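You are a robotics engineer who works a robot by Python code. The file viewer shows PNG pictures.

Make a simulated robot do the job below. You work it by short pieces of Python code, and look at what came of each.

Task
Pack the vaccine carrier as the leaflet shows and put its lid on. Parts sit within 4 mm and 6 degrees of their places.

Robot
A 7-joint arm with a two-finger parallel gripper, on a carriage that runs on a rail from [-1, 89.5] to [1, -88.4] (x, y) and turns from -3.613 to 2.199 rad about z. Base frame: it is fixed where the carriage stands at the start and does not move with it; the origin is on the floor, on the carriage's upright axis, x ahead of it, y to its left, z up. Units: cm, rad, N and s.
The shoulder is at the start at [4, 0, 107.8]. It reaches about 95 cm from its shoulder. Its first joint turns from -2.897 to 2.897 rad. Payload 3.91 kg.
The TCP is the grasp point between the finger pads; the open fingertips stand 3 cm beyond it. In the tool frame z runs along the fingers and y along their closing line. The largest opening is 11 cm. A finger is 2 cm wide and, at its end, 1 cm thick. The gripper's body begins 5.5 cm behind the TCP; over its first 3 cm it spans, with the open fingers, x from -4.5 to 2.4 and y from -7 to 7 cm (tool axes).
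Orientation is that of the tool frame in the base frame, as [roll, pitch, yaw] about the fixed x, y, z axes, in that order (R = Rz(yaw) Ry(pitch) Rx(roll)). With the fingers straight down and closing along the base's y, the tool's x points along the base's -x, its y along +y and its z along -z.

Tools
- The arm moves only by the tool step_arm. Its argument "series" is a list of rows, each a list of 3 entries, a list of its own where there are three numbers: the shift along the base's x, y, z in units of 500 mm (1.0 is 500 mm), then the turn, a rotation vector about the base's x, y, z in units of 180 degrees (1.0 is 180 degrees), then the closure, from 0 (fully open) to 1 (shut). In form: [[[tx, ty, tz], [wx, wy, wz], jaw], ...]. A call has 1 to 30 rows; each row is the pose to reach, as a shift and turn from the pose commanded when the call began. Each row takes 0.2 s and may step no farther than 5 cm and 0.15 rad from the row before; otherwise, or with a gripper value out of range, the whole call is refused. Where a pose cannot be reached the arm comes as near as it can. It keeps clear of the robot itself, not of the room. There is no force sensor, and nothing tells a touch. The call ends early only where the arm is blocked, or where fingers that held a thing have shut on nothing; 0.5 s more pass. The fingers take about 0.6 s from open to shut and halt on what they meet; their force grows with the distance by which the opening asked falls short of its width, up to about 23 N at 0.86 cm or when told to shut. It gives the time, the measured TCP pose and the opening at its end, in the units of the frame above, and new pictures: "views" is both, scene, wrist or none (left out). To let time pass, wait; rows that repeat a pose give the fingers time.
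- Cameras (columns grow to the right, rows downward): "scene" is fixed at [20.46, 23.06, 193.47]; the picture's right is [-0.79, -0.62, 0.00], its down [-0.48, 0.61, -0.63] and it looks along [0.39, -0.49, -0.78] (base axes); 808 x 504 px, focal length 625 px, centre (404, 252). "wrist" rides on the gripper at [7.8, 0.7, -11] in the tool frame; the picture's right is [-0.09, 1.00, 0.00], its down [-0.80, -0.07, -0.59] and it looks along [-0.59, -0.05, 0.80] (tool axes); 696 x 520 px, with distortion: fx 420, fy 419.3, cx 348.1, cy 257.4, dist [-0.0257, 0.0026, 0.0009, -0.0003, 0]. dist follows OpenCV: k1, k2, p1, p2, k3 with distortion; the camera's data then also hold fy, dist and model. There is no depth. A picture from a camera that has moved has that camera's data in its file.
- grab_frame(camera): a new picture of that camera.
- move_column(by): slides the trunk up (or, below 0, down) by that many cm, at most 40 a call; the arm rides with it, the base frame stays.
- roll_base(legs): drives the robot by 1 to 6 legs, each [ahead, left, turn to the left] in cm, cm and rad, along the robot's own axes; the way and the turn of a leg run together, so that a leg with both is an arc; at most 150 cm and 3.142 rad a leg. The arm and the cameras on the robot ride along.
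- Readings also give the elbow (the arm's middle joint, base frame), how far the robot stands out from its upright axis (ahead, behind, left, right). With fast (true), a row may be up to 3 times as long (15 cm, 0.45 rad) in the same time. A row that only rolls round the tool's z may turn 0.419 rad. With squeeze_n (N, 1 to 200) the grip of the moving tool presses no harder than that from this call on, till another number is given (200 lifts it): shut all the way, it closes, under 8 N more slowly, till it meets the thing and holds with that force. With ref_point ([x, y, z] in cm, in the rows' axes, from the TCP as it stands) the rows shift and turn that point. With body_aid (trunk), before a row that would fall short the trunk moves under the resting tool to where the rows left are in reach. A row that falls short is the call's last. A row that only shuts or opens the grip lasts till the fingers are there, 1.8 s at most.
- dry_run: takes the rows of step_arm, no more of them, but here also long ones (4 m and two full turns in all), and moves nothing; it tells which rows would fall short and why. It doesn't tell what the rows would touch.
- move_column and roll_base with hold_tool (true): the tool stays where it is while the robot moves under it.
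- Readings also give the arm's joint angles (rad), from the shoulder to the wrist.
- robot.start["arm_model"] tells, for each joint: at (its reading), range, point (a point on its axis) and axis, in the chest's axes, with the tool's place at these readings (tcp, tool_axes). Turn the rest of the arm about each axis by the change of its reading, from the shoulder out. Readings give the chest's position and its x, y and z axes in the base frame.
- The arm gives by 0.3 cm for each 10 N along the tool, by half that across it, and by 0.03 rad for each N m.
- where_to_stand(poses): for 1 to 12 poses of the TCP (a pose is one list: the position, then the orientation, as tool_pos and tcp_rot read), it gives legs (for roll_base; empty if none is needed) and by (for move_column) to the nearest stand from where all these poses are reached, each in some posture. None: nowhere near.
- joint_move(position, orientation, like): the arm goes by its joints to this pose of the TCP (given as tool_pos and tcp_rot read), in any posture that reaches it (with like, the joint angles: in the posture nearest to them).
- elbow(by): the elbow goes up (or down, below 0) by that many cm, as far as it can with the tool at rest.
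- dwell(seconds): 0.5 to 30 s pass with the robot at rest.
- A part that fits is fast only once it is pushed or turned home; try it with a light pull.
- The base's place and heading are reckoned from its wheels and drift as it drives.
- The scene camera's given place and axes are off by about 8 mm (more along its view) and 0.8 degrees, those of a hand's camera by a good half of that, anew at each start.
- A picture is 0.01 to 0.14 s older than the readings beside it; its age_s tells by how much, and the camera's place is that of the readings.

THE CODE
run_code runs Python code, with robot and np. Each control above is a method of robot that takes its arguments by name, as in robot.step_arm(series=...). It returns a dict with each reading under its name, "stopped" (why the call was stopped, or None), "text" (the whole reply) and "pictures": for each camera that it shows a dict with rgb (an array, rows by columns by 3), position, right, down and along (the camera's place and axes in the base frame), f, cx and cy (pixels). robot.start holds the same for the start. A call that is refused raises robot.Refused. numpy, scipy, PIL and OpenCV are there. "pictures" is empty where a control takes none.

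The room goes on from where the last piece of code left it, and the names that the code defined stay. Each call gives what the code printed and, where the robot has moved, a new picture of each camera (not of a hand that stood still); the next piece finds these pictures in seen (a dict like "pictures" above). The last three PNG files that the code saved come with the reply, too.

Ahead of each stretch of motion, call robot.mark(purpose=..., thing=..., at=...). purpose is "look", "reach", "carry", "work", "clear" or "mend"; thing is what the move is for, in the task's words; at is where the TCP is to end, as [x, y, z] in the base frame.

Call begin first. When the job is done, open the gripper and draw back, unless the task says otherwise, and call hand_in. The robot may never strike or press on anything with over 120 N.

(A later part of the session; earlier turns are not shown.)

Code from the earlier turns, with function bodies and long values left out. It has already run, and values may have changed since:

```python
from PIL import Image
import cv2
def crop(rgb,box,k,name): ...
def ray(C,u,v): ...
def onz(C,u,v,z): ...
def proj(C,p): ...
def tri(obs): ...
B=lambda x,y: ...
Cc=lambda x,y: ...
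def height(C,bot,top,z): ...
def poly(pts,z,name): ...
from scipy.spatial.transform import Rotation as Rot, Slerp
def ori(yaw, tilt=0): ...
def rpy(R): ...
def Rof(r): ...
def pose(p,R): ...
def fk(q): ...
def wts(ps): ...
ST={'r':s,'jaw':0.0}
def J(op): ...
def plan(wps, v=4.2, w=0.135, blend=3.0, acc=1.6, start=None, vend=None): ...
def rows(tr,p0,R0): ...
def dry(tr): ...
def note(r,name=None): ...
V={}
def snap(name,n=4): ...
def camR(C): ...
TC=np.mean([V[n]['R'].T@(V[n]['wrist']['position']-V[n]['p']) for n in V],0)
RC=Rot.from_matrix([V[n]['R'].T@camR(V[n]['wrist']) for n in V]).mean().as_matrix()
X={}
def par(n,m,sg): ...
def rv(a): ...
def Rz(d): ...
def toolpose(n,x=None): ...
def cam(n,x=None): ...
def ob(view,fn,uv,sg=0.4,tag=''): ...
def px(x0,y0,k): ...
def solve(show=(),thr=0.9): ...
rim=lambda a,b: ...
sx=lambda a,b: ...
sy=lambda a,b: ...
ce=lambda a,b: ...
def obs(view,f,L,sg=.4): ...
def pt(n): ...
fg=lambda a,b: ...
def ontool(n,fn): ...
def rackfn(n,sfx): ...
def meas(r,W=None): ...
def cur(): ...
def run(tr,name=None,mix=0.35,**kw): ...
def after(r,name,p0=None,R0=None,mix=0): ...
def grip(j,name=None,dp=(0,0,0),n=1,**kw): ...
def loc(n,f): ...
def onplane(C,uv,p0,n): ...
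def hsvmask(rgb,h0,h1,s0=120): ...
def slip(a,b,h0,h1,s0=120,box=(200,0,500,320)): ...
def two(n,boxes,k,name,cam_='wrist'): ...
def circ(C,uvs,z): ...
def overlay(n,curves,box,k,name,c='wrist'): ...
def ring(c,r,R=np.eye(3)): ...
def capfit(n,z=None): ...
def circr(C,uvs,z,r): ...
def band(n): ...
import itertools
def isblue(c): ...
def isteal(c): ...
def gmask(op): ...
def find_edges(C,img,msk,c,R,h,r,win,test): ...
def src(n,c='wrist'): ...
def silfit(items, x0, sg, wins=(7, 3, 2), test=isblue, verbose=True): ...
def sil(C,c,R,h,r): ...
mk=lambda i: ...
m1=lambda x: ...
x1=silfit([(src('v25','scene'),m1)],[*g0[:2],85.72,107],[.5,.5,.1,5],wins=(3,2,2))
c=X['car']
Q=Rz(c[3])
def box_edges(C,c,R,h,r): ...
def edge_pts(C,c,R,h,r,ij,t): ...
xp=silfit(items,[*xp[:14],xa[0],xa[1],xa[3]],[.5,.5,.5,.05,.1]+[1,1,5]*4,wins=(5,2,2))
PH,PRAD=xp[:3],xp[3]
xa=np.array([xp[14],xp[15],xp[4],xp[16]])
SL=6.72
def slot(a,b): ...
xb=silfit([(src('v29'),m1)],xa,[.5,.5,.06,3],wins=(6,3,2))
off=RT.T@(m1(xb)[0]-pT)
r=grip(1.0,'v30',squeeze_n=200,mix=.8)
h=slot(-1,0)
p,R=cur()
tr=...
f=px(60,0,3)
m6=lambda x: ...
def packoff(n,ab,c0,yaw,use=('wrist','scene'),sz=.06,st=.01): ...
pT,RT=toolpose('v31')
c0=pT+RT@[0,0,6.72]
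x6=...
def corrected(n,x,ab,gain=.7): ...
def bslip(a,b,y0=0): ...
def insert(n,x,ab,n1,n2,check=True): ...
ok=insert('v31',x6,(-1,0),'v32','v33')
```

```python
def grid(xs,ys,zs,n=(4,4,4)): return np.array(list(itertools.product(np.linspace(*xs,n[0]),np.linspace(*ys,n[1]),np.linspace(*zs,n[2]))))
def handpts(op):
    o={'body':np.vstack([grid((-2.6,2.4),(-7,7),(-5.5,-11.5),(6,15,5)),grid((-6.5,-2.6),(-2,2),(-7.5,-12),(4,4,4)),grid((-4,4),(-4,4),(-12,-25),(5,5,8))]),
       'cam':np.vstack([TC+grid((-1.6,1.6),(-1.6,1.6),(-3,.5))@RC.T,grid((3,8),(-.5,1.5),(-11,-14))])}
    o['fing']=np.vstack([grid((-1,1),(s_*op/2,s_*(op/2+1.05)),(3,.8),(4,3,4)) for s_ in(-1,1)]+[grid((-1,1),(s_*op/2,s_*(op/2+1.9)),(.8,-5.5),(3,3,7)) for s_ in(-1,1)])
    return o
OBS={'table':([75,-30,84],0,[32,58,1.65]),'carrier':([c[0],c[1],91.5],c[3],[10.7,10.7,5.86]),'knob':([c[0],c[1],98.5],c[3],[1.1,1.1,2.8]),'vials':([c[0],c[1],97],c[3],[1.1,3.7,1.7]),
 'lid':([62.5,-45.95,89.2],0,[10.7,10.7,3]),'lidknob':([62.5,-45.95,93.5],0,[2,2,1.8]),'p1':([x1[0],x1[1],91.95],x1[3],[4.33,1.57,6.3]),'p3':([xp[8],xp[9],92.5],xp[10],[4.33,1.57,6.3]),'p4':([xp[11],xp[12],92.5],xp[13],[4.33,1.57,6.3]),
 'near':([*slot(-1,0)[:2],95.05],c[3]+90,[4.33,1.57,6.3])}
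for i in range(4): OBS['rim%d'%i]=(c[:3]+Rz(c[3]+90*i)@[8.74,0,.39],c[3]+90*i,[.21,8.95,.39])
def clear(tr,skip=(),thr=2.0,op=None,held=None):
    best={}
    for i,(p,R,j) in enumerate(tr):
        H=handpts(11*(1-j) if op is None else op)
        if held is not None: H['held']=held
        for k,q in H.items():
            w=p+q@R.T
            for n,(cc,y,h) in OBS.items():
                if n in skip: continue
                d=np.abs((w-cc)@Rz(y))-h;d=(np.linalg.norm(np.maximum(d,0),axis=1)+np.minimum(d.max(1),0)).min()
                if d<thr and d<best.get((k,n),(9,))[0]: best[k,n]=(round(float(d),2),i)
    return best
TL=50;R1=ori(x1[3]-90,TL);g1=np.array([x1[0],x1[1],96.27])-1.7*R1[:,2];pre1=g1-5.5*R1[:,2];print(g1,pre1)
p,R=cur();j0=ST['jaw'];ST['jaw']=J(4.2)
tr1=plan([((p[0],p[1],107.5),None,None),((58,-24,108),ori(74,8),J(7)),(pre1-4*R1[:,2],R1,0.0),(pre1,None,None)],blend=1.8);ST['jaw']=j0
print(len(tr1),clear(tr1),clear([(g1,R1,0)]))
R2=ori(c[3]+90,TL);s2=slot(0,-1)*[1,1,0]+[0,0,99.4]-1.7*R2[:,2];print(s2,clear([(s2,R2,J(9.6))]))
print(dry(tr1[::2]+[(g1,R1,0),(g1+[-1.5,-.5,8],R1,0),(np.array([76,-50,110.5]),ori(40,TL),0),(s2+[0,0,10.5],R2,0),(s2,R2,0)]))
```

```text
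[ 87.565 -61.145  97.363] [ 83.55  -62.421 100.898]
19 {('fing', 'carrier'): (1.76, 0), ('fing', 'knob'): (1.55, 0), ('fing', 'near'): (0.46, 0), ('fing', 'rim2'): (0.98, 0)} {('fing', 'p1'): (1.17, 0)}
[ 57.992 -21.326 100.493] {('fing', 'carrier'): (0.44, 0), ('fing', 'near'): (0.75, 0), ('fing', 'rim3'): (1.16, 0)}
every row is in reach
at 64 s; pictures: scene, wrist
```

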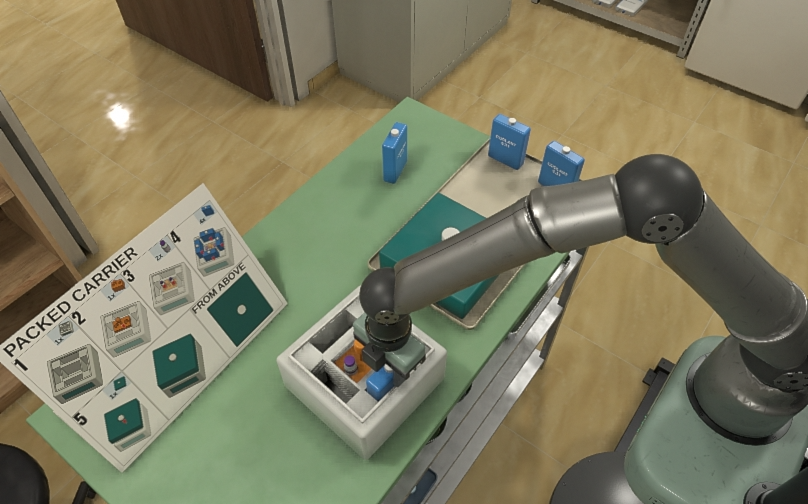

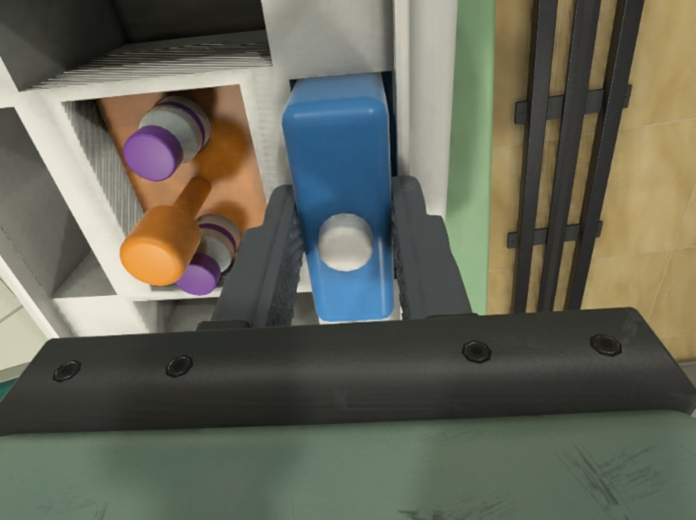

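```python
robot.mark(purpose='clear',thing='coolant pack',at=[p[0],p[1],107])
grip(J(4.2),'v34',mix=.95);print(bslip('v33','v34',120))
robot.mark(purpose='reach',thing='coolant pack',at=list(g1))
run(tr1,'v35',mix=.6)
xb=silfit([(src('v35'),m1)],x1,[.5,.5,.08,3],wins=(12,4,2));print(x1)
overlay('v35',sil(cam('v35'),*m1(xb)),(170,0,530,330),3,'a.png')
crop(V['v35']['scene']['rgb'],(350,70,520,220),6,'b.png')
two(['v33','v34'],[(230,50,470,330)],2,'c.png')
```

```text
v34 stopped None t 64.5 pos [ 51.956 -12.951 101.267] open 4.17 q [-0.506, 0.679, 0.12, 1.578, -0.094, 0.887, -0.841] chest [0.52, -44.62, 114.32] elbow [27.85, -31.42, 141.69]
   off aim [ 0.023 -0.009 -0.016] [-0.048  0.187  0.028]
0.0745715899817965
v35 stopped None t 68.8 pos [ 83.599 -62.052 100.813] open 10.96 q [0.497, 1.089, 0.339, 1.051, 0.663, 0.421, -1.278] chest [0.52, -44.64, 114.31] elbow [36.5, -60.74, 128.78]
   off aim [ 0.049  0.37  -0.085] [ 0.035 -0.069 -0.024]
fit [ 88.694 -60.654  85.953 107.51 ] +- [0.036 0.01  0.014 1.191] [(134, 0.12)]
[ 88.807 -60.751  85.716 107.626]
at 69 s; pictures: scene, wrist, a.png, b.png, c.png
```

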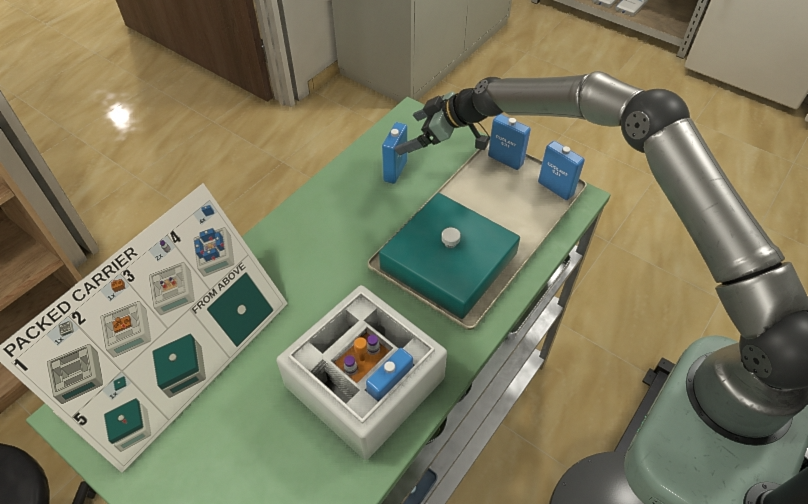

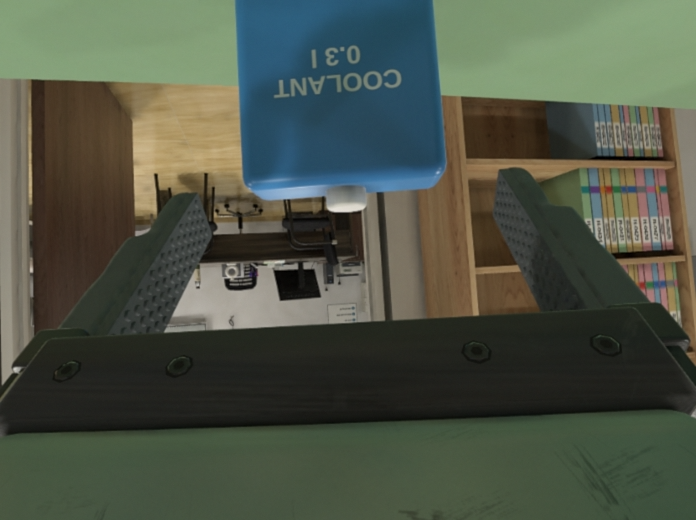

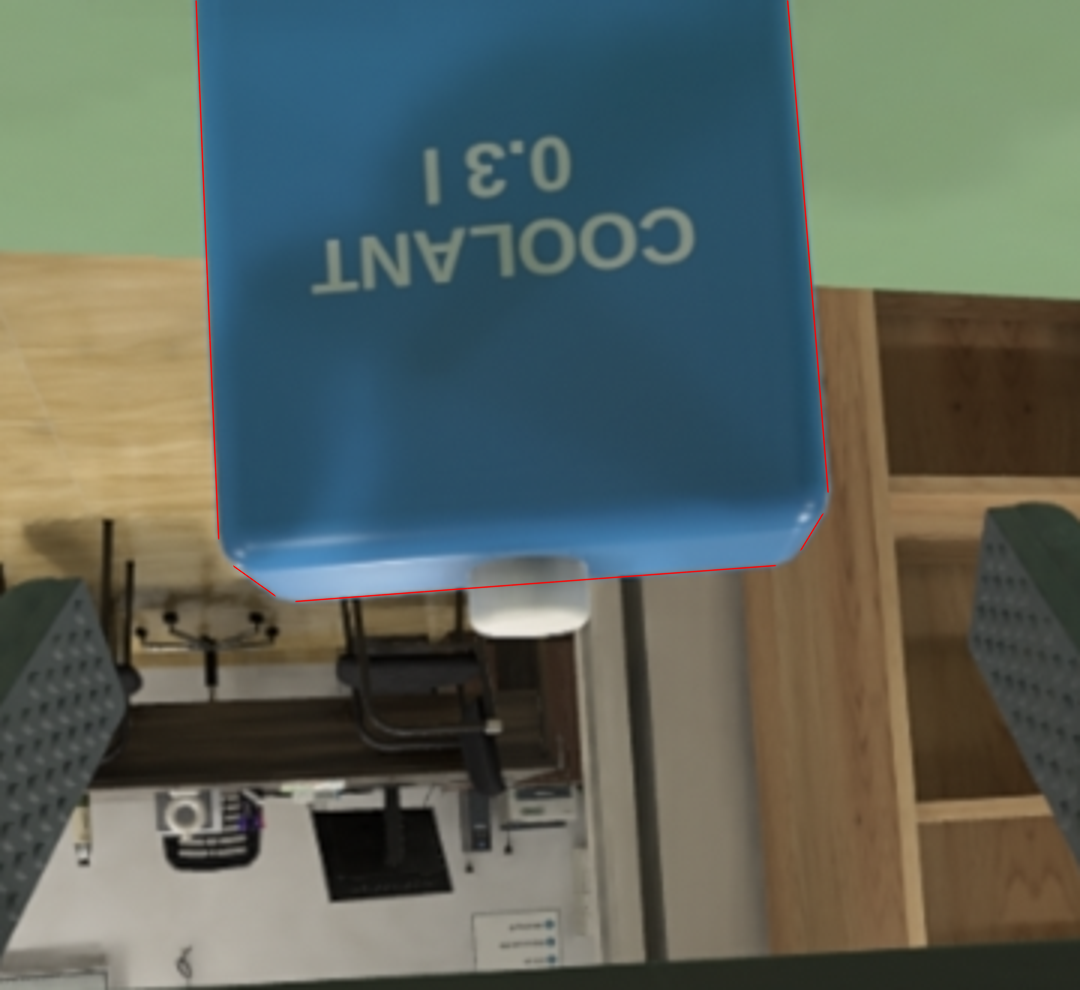

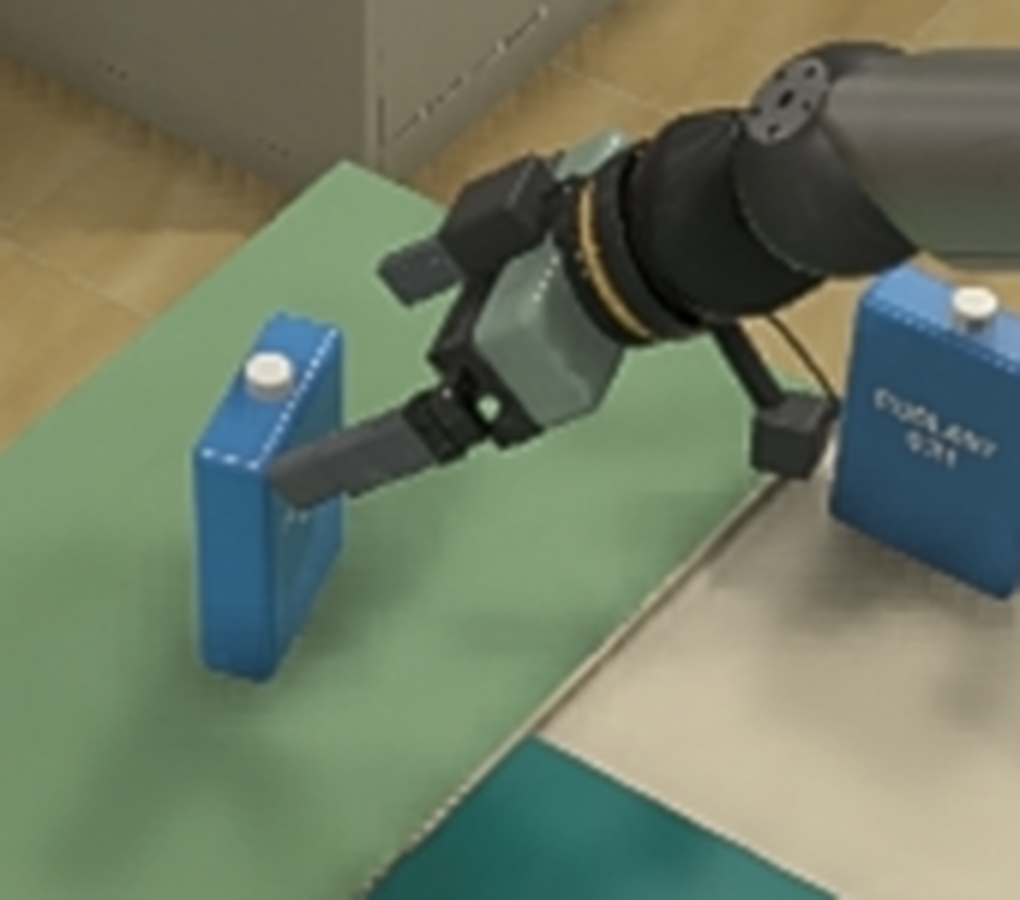

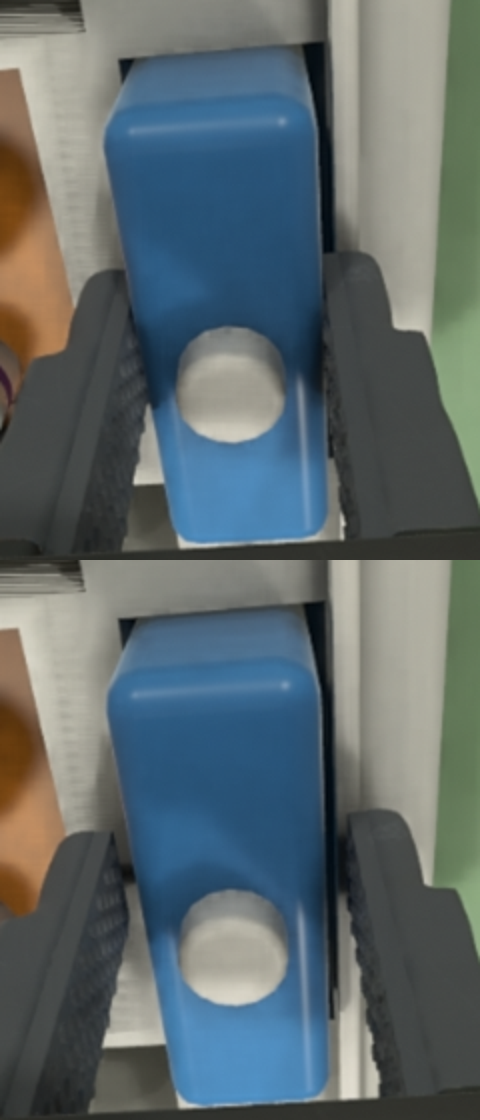

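```python
print(V['v35']['p'],V['v35']['wrist']['position']-V['v35']['Rc']@TC)
R1=ori(17.55,TL);g1=np.array([xb[0],xb[1],xb[2]+2*PH[2]-1.2])-1.7*R1[:,2];print(g1)
robot.mark(purpose='reach',thing='coolant pack',at=list(g1))
run(plan([(g1,R1,J(10.4))],v=2,acc=1,vend=.7),'v36',mix=.7)
xb=silfit([(src('v36'),m1)],xb,[.5,.5,.2,1],wins=(12,4,2));pT,RT=toolpose('v36');print(RT.T@(np.array([xb[0],xb[1],xb[2]+2*PH[2]-1.2])-pT))
crop(V['v36']['scene']['rgb'],(350,70,520,220),6,'b.png')
```

```text
[ 83.47 -62.04 100.93] [ 83.744 -62.071 100.653]
[ 87.452 -61.047  97.561]
v36 stopped None t 70.2 pos [ 87.473 -61.039  97.601] open 10.44 q [0.4, 1.248, 0.262, 0.791, 0.627, 0.49, -1.178] chest [0.52, -44.63, 114.31] elbow [39.02, -58.42, 122.83]
   off aim [0.021 0.008 0.041] [ 0.028 -0.061  0.036]
fit [ 88.763 -60.721  85.925 107.494] +- [0.024 0.009 0.015 0.995] [(104, 0.14)]
[ 0.039 -0.087  1.762]
at 70 s; pictures: scene, wrist, b.png
```

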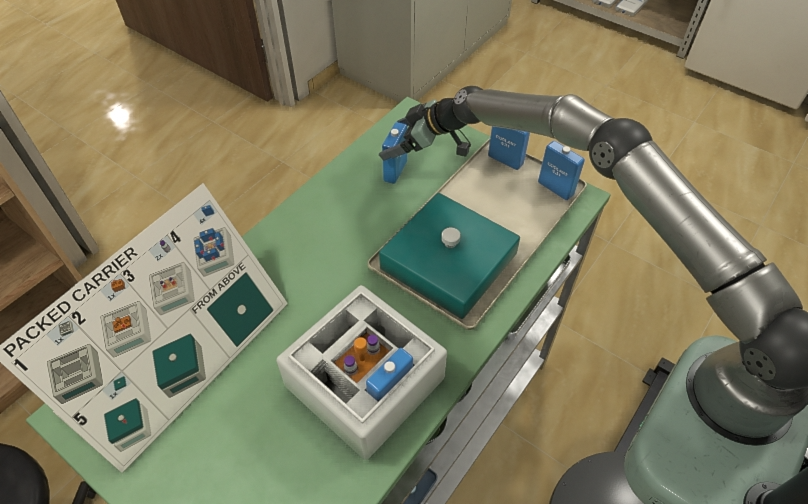

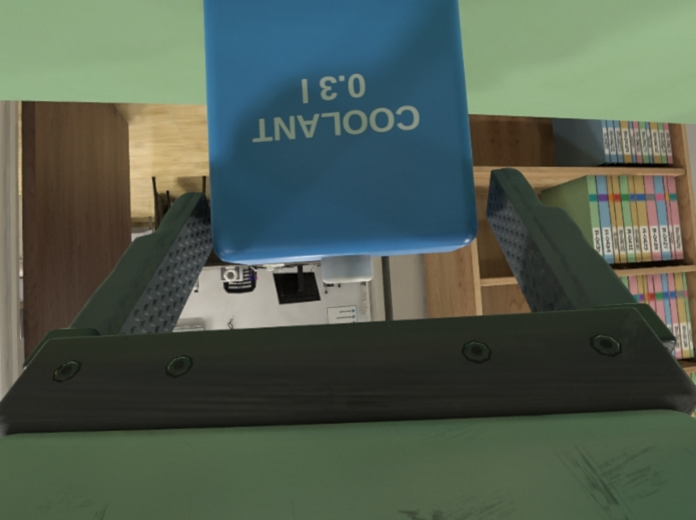

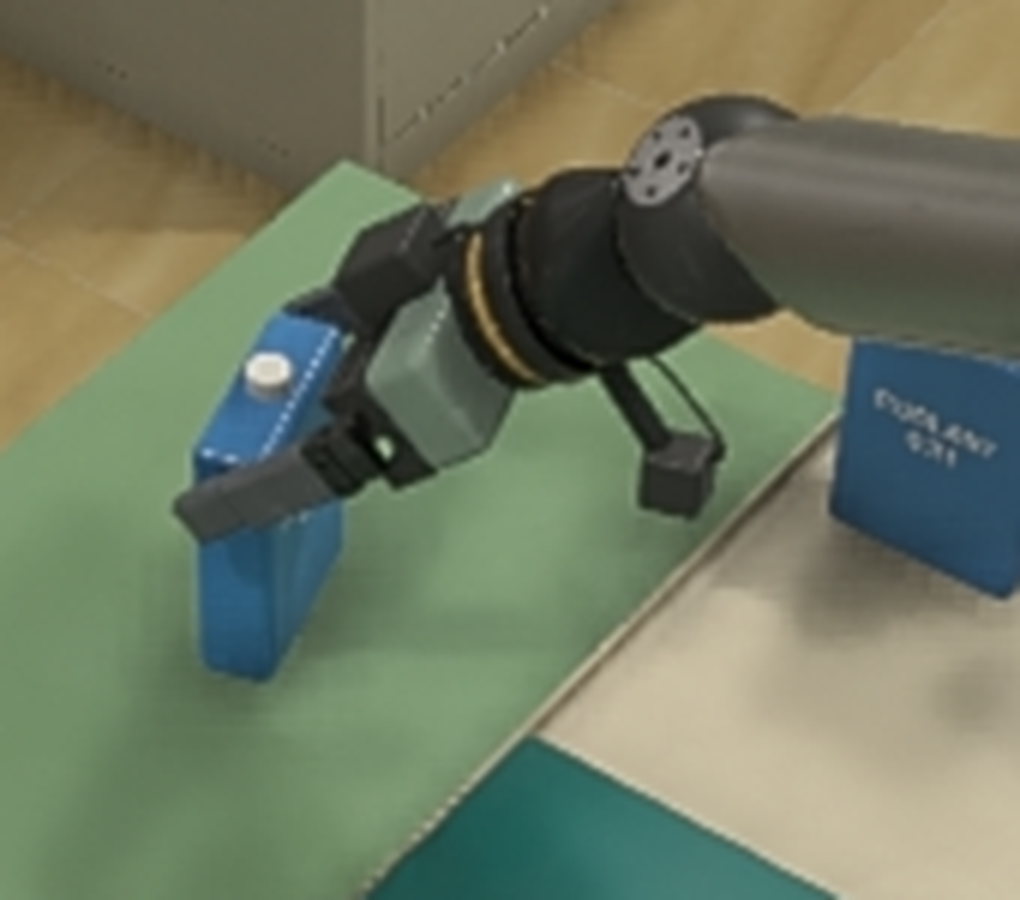

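```python
r=grip(1.0,'v37',mix=.8);assert 8.2<r['opening']<9
xb=silfit([(src('v37'),m1)],xb,[.5,.5,.2,1],wins=(6,3,2));pT,RT=toolpose('v37');inh=RT.T@(m1(xb)[0]-pT);print(inh)
p,R=cur();h=slot(0,-1)-R2@inh;hz=98.65+(pT[2]-85.87);print(h,hz)
robot.mark(purpose='carry',thing='coolant pack',at=[h[0],h[1],100.5])
tr=plan([(p+[-.6,-.2,6],None,None),((79,-52,111),ori(36,TL),None),((h[0],h[1],hz+1.3),R2,None),((h[0],h[1],hz),None,None)],blend=1.8,vend=.8,v=3.8)
held=inh+grid((-1.57,1.57),(-4.33,4.33),(-5.9,5.9))@ori(0,TL)
print(len(tr),dry(tr),clear(tr,skip=('p1',),op=8.7,held=held))
run(tr,'v38',mix=.7)
crop(V['v38']['scene']['rgb'],(310,260,450,400),8,'a.png')
two(['v37','v38'],[(170,0,530,300)],2,'b.png')
```

```text
v37 stopped None t 71.1 pos [ 87.488 -61.075  97.603] open 8.79 q [0.4, 1.25, 0.262, 0.789, 0.627, 0.492, -1.178] chest [0.51, -44.64, 114.31] elbow [39.02, -58.42, 122.83]
   off aim [ 0.03  -0.031  0.03 ] [ 0.08  -0.052  0.098]
fit [ 88.739 -60.689  85.89  107.484] +- [0.024 0.009 0.014 0.997] [(96, 0.13)]
[ 3.652 -0.018  4.761]
[ 57.974 -21.322 103.218] 110.38317717775328
19 every row is in reach {('held', 'table'): (1.05, 0), ('held', 'rim3'): (0.53, 18), ('held', 'carrier'): (1.27, 18), ('held', 'vials'): (1.5, 18), ('held', 'near'): (1.16, 18)}
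v38 stopped None t 75.5 pos [ 57.911 -21.457 110.422] open 8.79 q [0.403, 0.681, 0.757, 1.744, 0.623, 0.71, -1.773] chest [0.53, -44.63, 114.29] elbow [29.72, -52.35, 142.21]
   off aim [-0.063 -0.135  0.039] [-0.036 -0.305 -0.126]
at 76 s; pictures: scene, wrist, a.png, b.png
```

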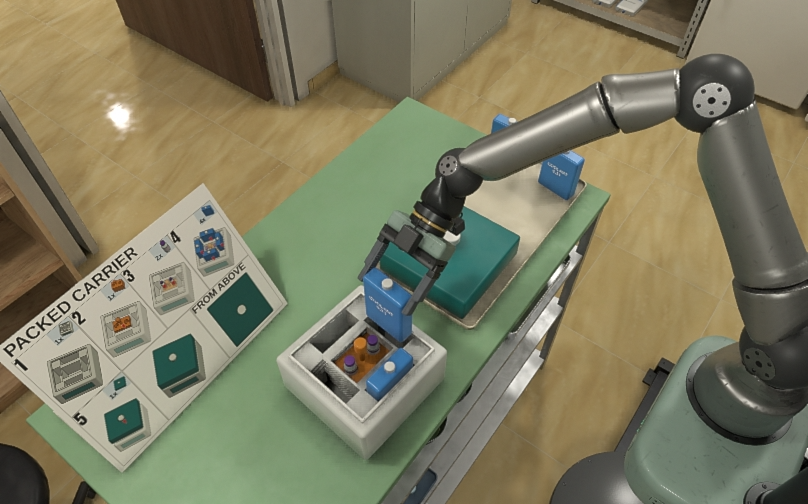

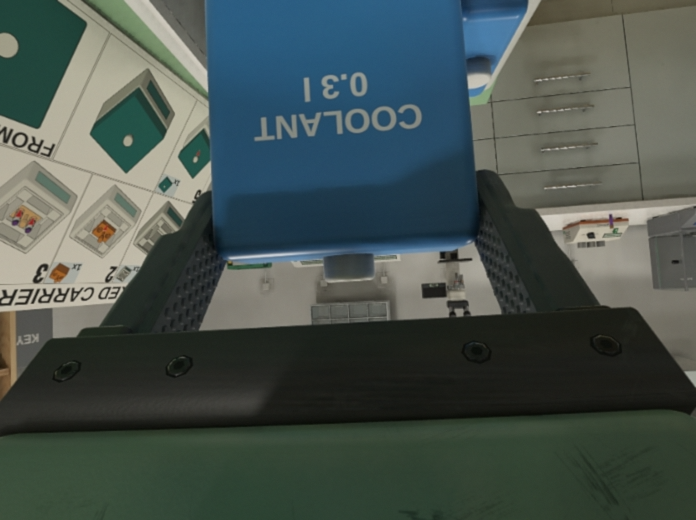

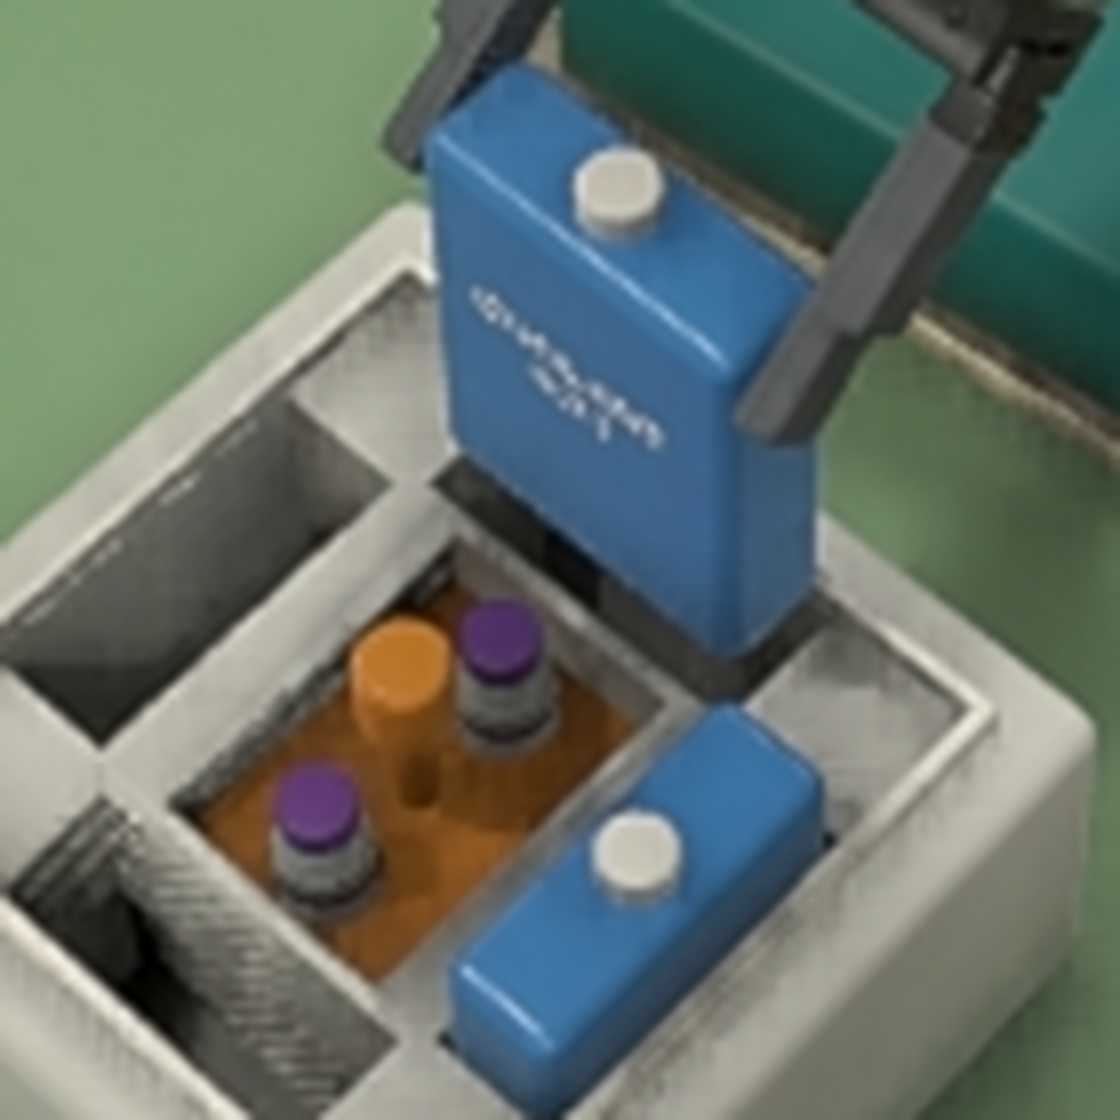

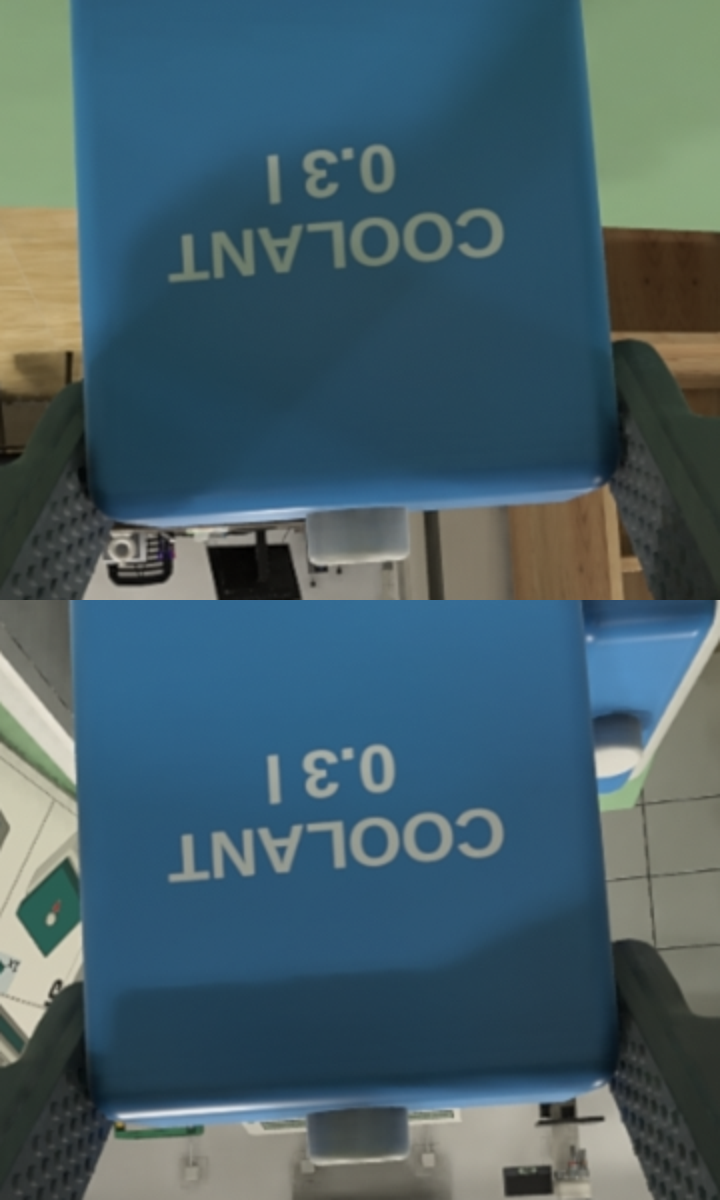

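```python
pT,RT=toolpose('v38');c0=pT+RT@inh;Rp=RT@toolpose('v37')[1].T@Rz(xb[3]);print('by hand',c0,c0-Rp[:,2]*PH[2],slot(0,-1),np.degrees(Rot.from_matrix(Rp@Rz(c[3]+180).T).as_rotvec()))
for u in(('wrist',),('scene',),('wrist','scene')): x6,d=packoff('v38',(0,-1),c0,c[3],u,st=.005)
overlay('v38',sil(cam('S'),*m6(x6))+[np.array([c[:3]+Q@[a*4.525,-b,0] for a,b in((-1,5.01),(1,5.01),(1,8.44),(-1,8.44),(-1,5.01))])],(350,260,430,360),11,'a.png','scene')
print('cap',onz(cam('S'),*px(310,260,8)(619,185),c0[2]+PH[2]+.78),X['p2'],X['p3'],X['p4'])
im=Image.fromarray(V['v38']['wrist']['rgb']).crop((0,0,215,315)).rotate(180).resize((860,1260),Image.LANCZOS);im.save('b.png')
```

```text
by hand [ 58.059 -20.166 104.565] [ 58.096 -20.18   98.707] [ 58.089 -20.027  97.36 ] [-0.133 -0.362 -0.302]
fit [ 58.061 -20.187 104.671  -4.002  -0.     -0.005] +- [0.01  0.043 0.012 1.863 0.005 0.003] [(108, 0.35)]
('wrist',) foot [ 58.092 -20.188  98.813] to slot [-0.003  0.161 -1.453] yaw err -0.2520216079431563 tilt [-0.008 -0.302]
fit [ 58.096 -20.288 104.566  -4.676   0.001  -0.   ] +- [0.092 0.073 0.06  1.187 0.005 0.005] [(44, 0.2)]
('scene',) foot [ 58.096 -20.283  98.709] to slot [-0.007  0.256 -1.349] yaw err 0.42161206173755517 tilt [ 0.055 -0.   ]
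fit [ 58.059 -20.193 104.673  -4.37   -0.     -0.005] +- [0.01  0.03  0.011 1.178 0.004 0.003] [(107, 0.38), (44, 0.35)]
('wrist', 'scene') foot [ 58.089 -20.194  98.815] to slot [-0.     0.167 -1.455] yaw err 0.1160764990122658 tilt [-0.016 -0.287]
cap [ 58.128 -20.318 111.202] [ 70.869 -67.534  98.717] [ 69.496 -79.75   98.67 ] [ 55.09  -78.774  98.799]
at 76 s; pictures: a.png, b.png
```

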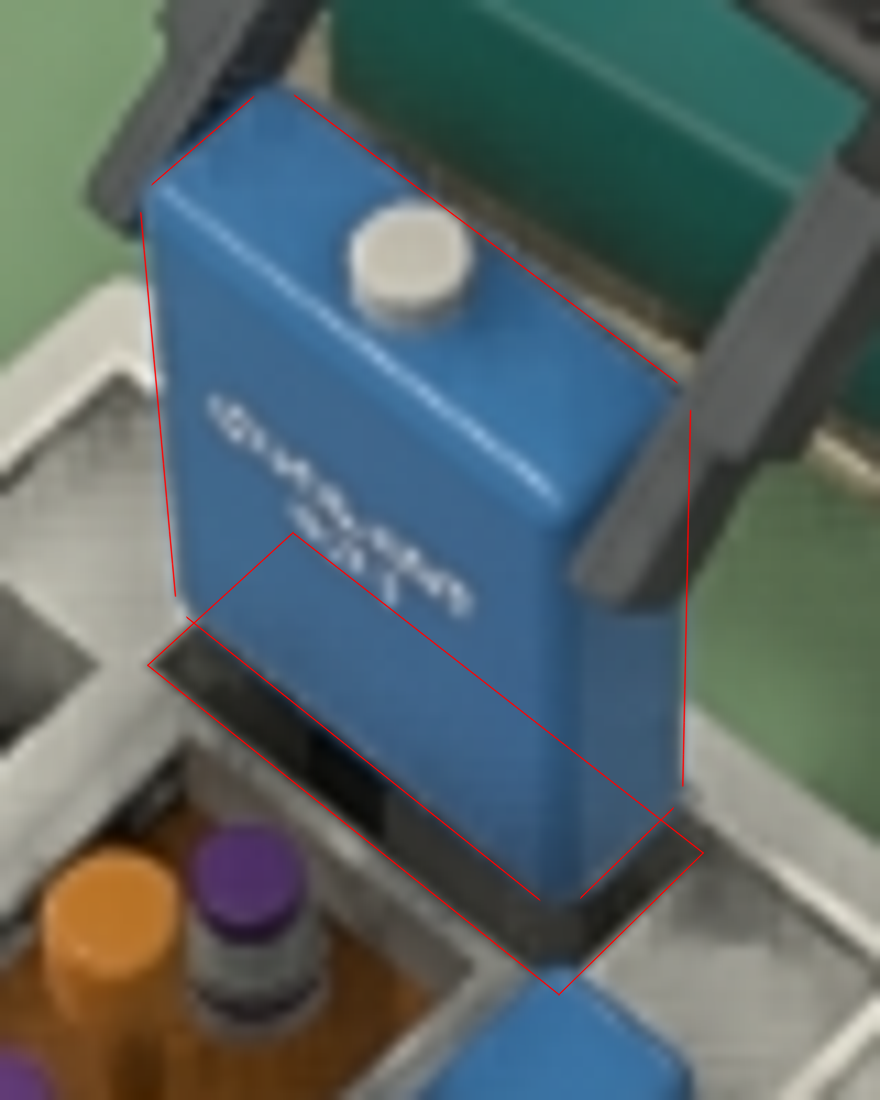

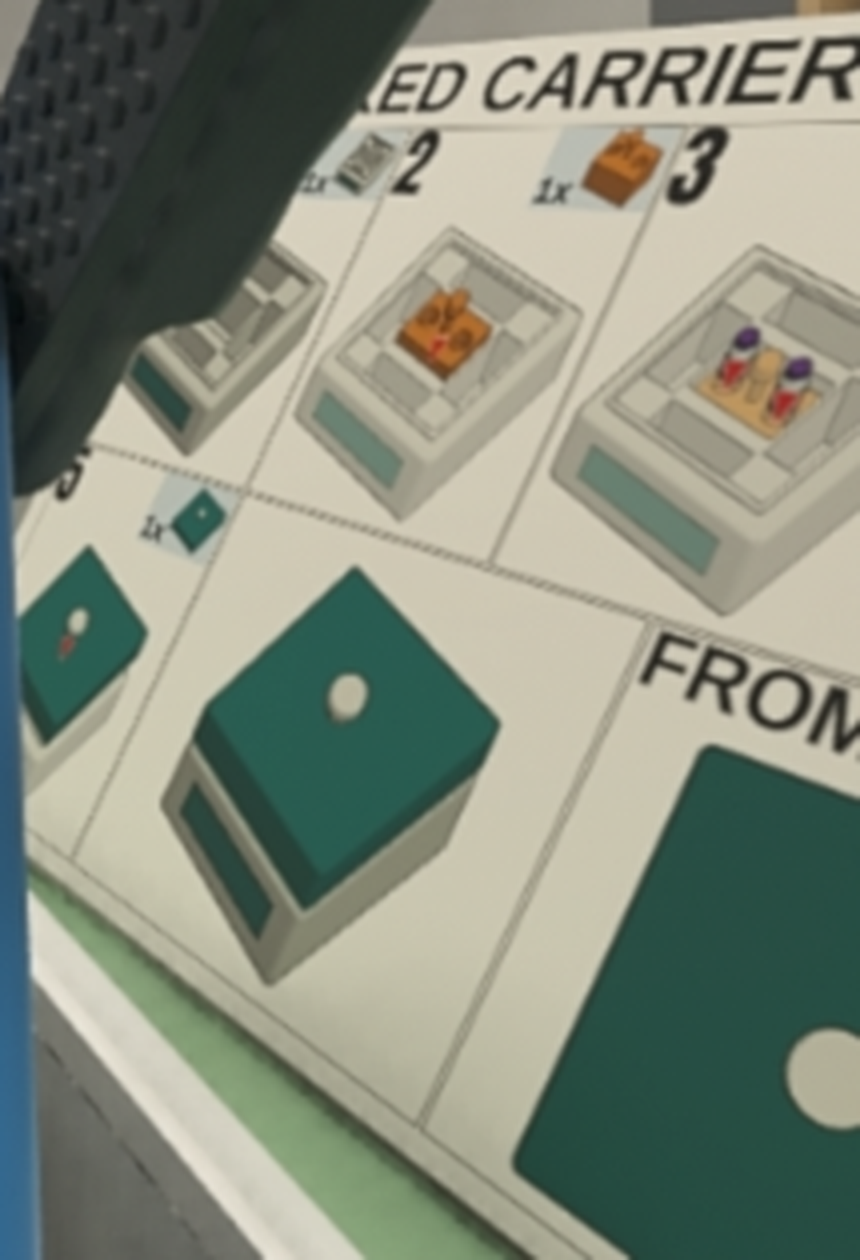

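```python
def textshift(a,b,box=(245,60,430,150)):
    x0,y0,x1_,y1=box;g=[]
    for n in(a,b):
        im=V[n]['wrist']['rgb'][y0:y1,x0:x1_,0].astype(np.float32);g.append(im-cv2.GaussianBlur(im,(0,0),5))
    return np.array(cv2.phaseCorrelate(g[0],g[1])[0])
p,R,dz=corrected('v38',x6,(0,-1));print(p,dz)
run(plan([(p+[0,0,-.2],R,None),(p+[0,0,dz-.55],None,None)],v=.45,acc=.4,blend=.05),'v39',mix=.95)
e=textshift('v38','v39');ez=V['v39']['pc'][2]-(p[2]+dz-.55);print(e,ez)
ok=np.abs(e).max()<.8 and ez<.15
if ok:
    run(plan([(p+[0,0,dz-X['cd'][6]+.03],None,None)],v=2,acc=1,vend=.4),'v40',mix=.95)
two(['v39']+(['v40'] if ok else []),[(330,270,450,365)],7,'a.png','scene')
```

```text
[ 57.998 -21.198 110.395] -1.45471098109158
v39 stopped None t 77.0 pos [ 58.047 -21.234 108.356] open 8.79 q [0.391, 0.724, 0.75, 1.742, 0.613, 0.686, -1.791] chest [0.53, -44.63, 114.29] elbow [30.59, -52.41, 140.98]
   off aim [ 0.049 -0.036 -0.035] [-0.045  0.1    0.103]
[-0.007 -0.03 ] -0.03454736139788395
v40 stopped None t 78.8 pos [ 57.998 -21.184 100.414] open 8.79 q [0.389, 0.888, 0.747, 1.763, 0.595, 0.559, -1.902] chest [0.52, -44.64, 114.29] elbow [34.37, -54.03, 136.07]
   off aim [0.    0.014 0.03 ] [-0.073  0.01   0.045]
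at 79 s; pictures: scene, wrist, a.png
```

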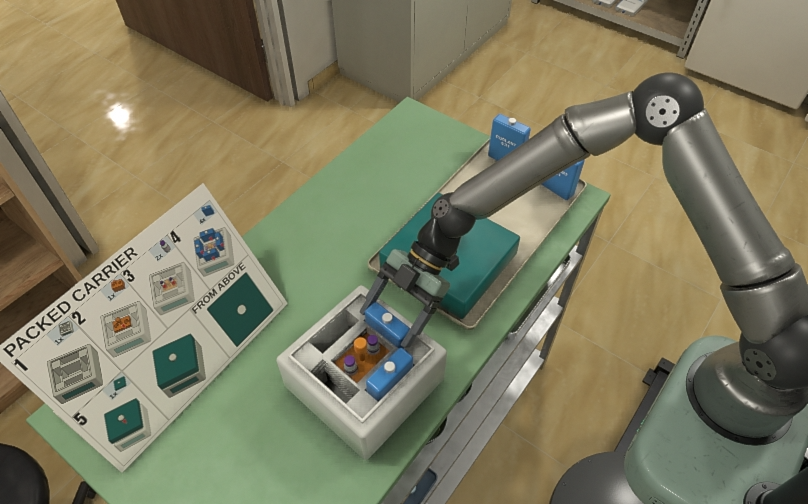

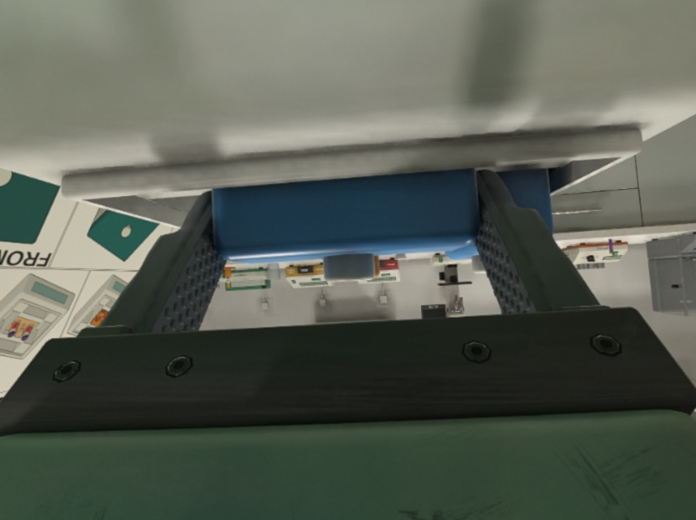

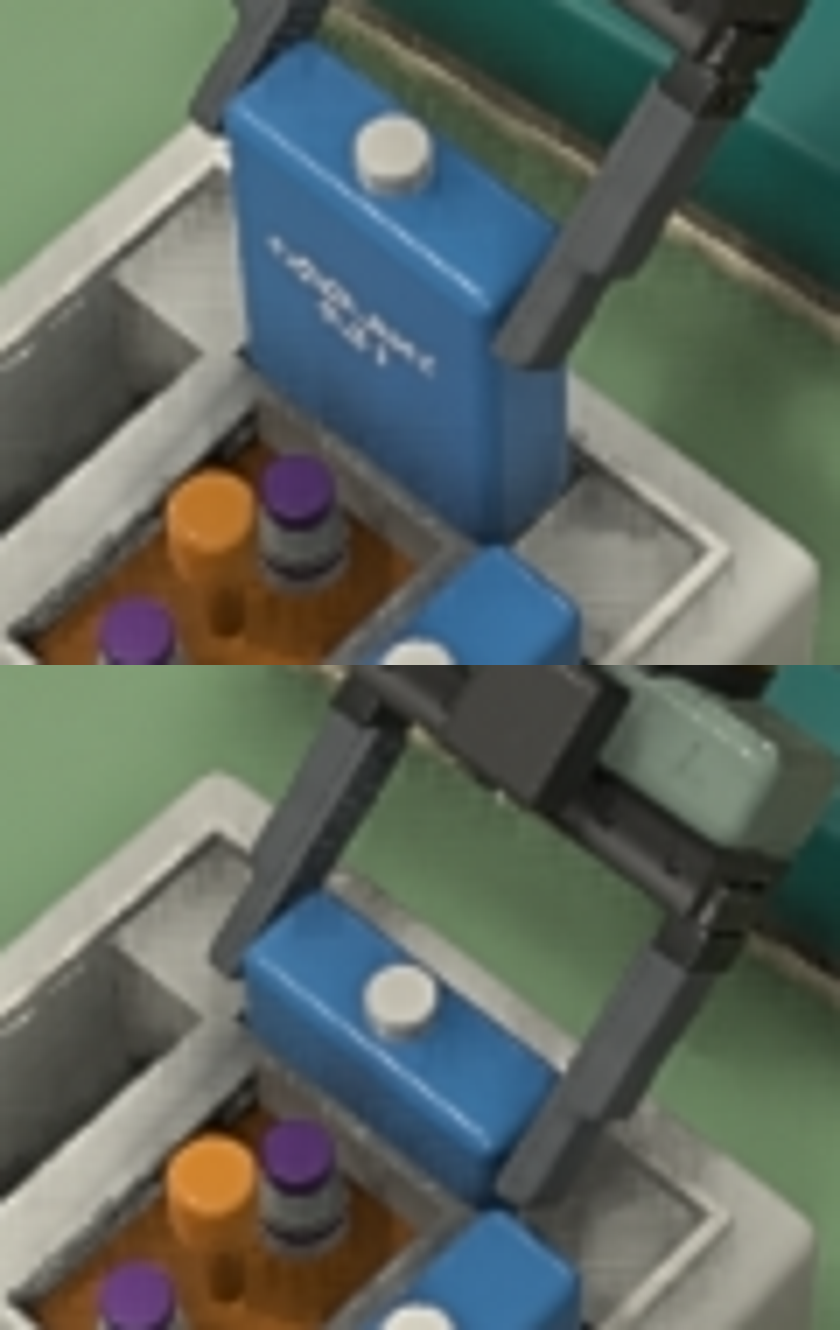

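```python
del OBS['p1'];OBS['right']=([*slot(0,-1)[:2],95.05],c[3],[4.33,1.57,6.3])
T3=9;a=xp[8:11];R3=ori(a[2],T3);g3=np.array([a[0],a[1],97.05])-2*R3[:,2];pre=g3-4.2*R3[:,2]
p,R=cur();j0=ST['jaw'];ST['jaw']=J(10)
tr=plan([(p-4*R[:,2]+[0,0,3],None,None),((61,-38,107.5),ori(66,38),J(9)),(pre-2.5*R3[:,2]+[-.5,1,0],R3,J(5.5)),(pre,None,None)],blend=1.6);ST['jaw']=j0
d_=dry(tr[::2]+[(g3,R3,0),(g3+[-1.5,.5,8],R3,0),(np.array([65,-62,112.3]),R3,0),(slot(0,1)+[0,0,17.5],R3,0)]);print(len(tr),clear(tr),d_)
assert d_.startswith('every')
robot.mark(purpose='clear',thing='coolant pack',at=list(p-4*R[:,2]+[0,0,3]))
grip(J(10),'v41',mix=.95)
robot.mark(purpose='reach',thing='coolant pack',at=list(g3))
run(tr,'v42',mix=.7)
xa=silfit([(src('v42'),m1)],[a[0],a[1],86.3,a[2]],[.5,.5,.06,3],wins=(8,3,2))
overlay('v42',sil(cam('v42'),*m1(xa)),(200,0,500,330),3,'a.png')
crop(V['v42']['scene']['rgb'],(280,285,445,430),7,'b.png')
```

```text
18 {('fing', 'carrier'): (1.12, 0), ('fing', 'near'): (1.07, 0), ('fing', 'rim3'): (1.46, 0), ('fing', 'right'): (0.66, 0), ('fing', 'p3'): (1.72, 17)} every row is in reach
v41 stopped None t 79.4 pos [ 58.023 -21.107 100.313] open 9.97 q [0.389, 0.89, 0.749, 1.763, 0.595, 0.555, -1.906] chest [0.51, -44.64, 114.29] elbow [34.68, -54.38, 136.3]
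   off aim [ 0.025  0.09  -0.073] [-0.023 -0.106  0.113]
v42 stopped None t 83.5 pos [ 68.506 -79.716 103.198] open 5.55 q [0.468, 1.04, -0.143, 0.833, 0.23, 1.148, -0.627] chest [0.58, -44.73, 114.24] elbow [35.19, -60.78, 130.2]
   off aim [0.008 0.    0.024] [ 0.281 -0.049  0.273]
fit [ 69.514 -79.776  86.271   1.092] +- [0.037 0.007 0.037 0.172] [(159, 0.23)]
at 84 s; pictures: scene, wrist, a.png, b.png
```

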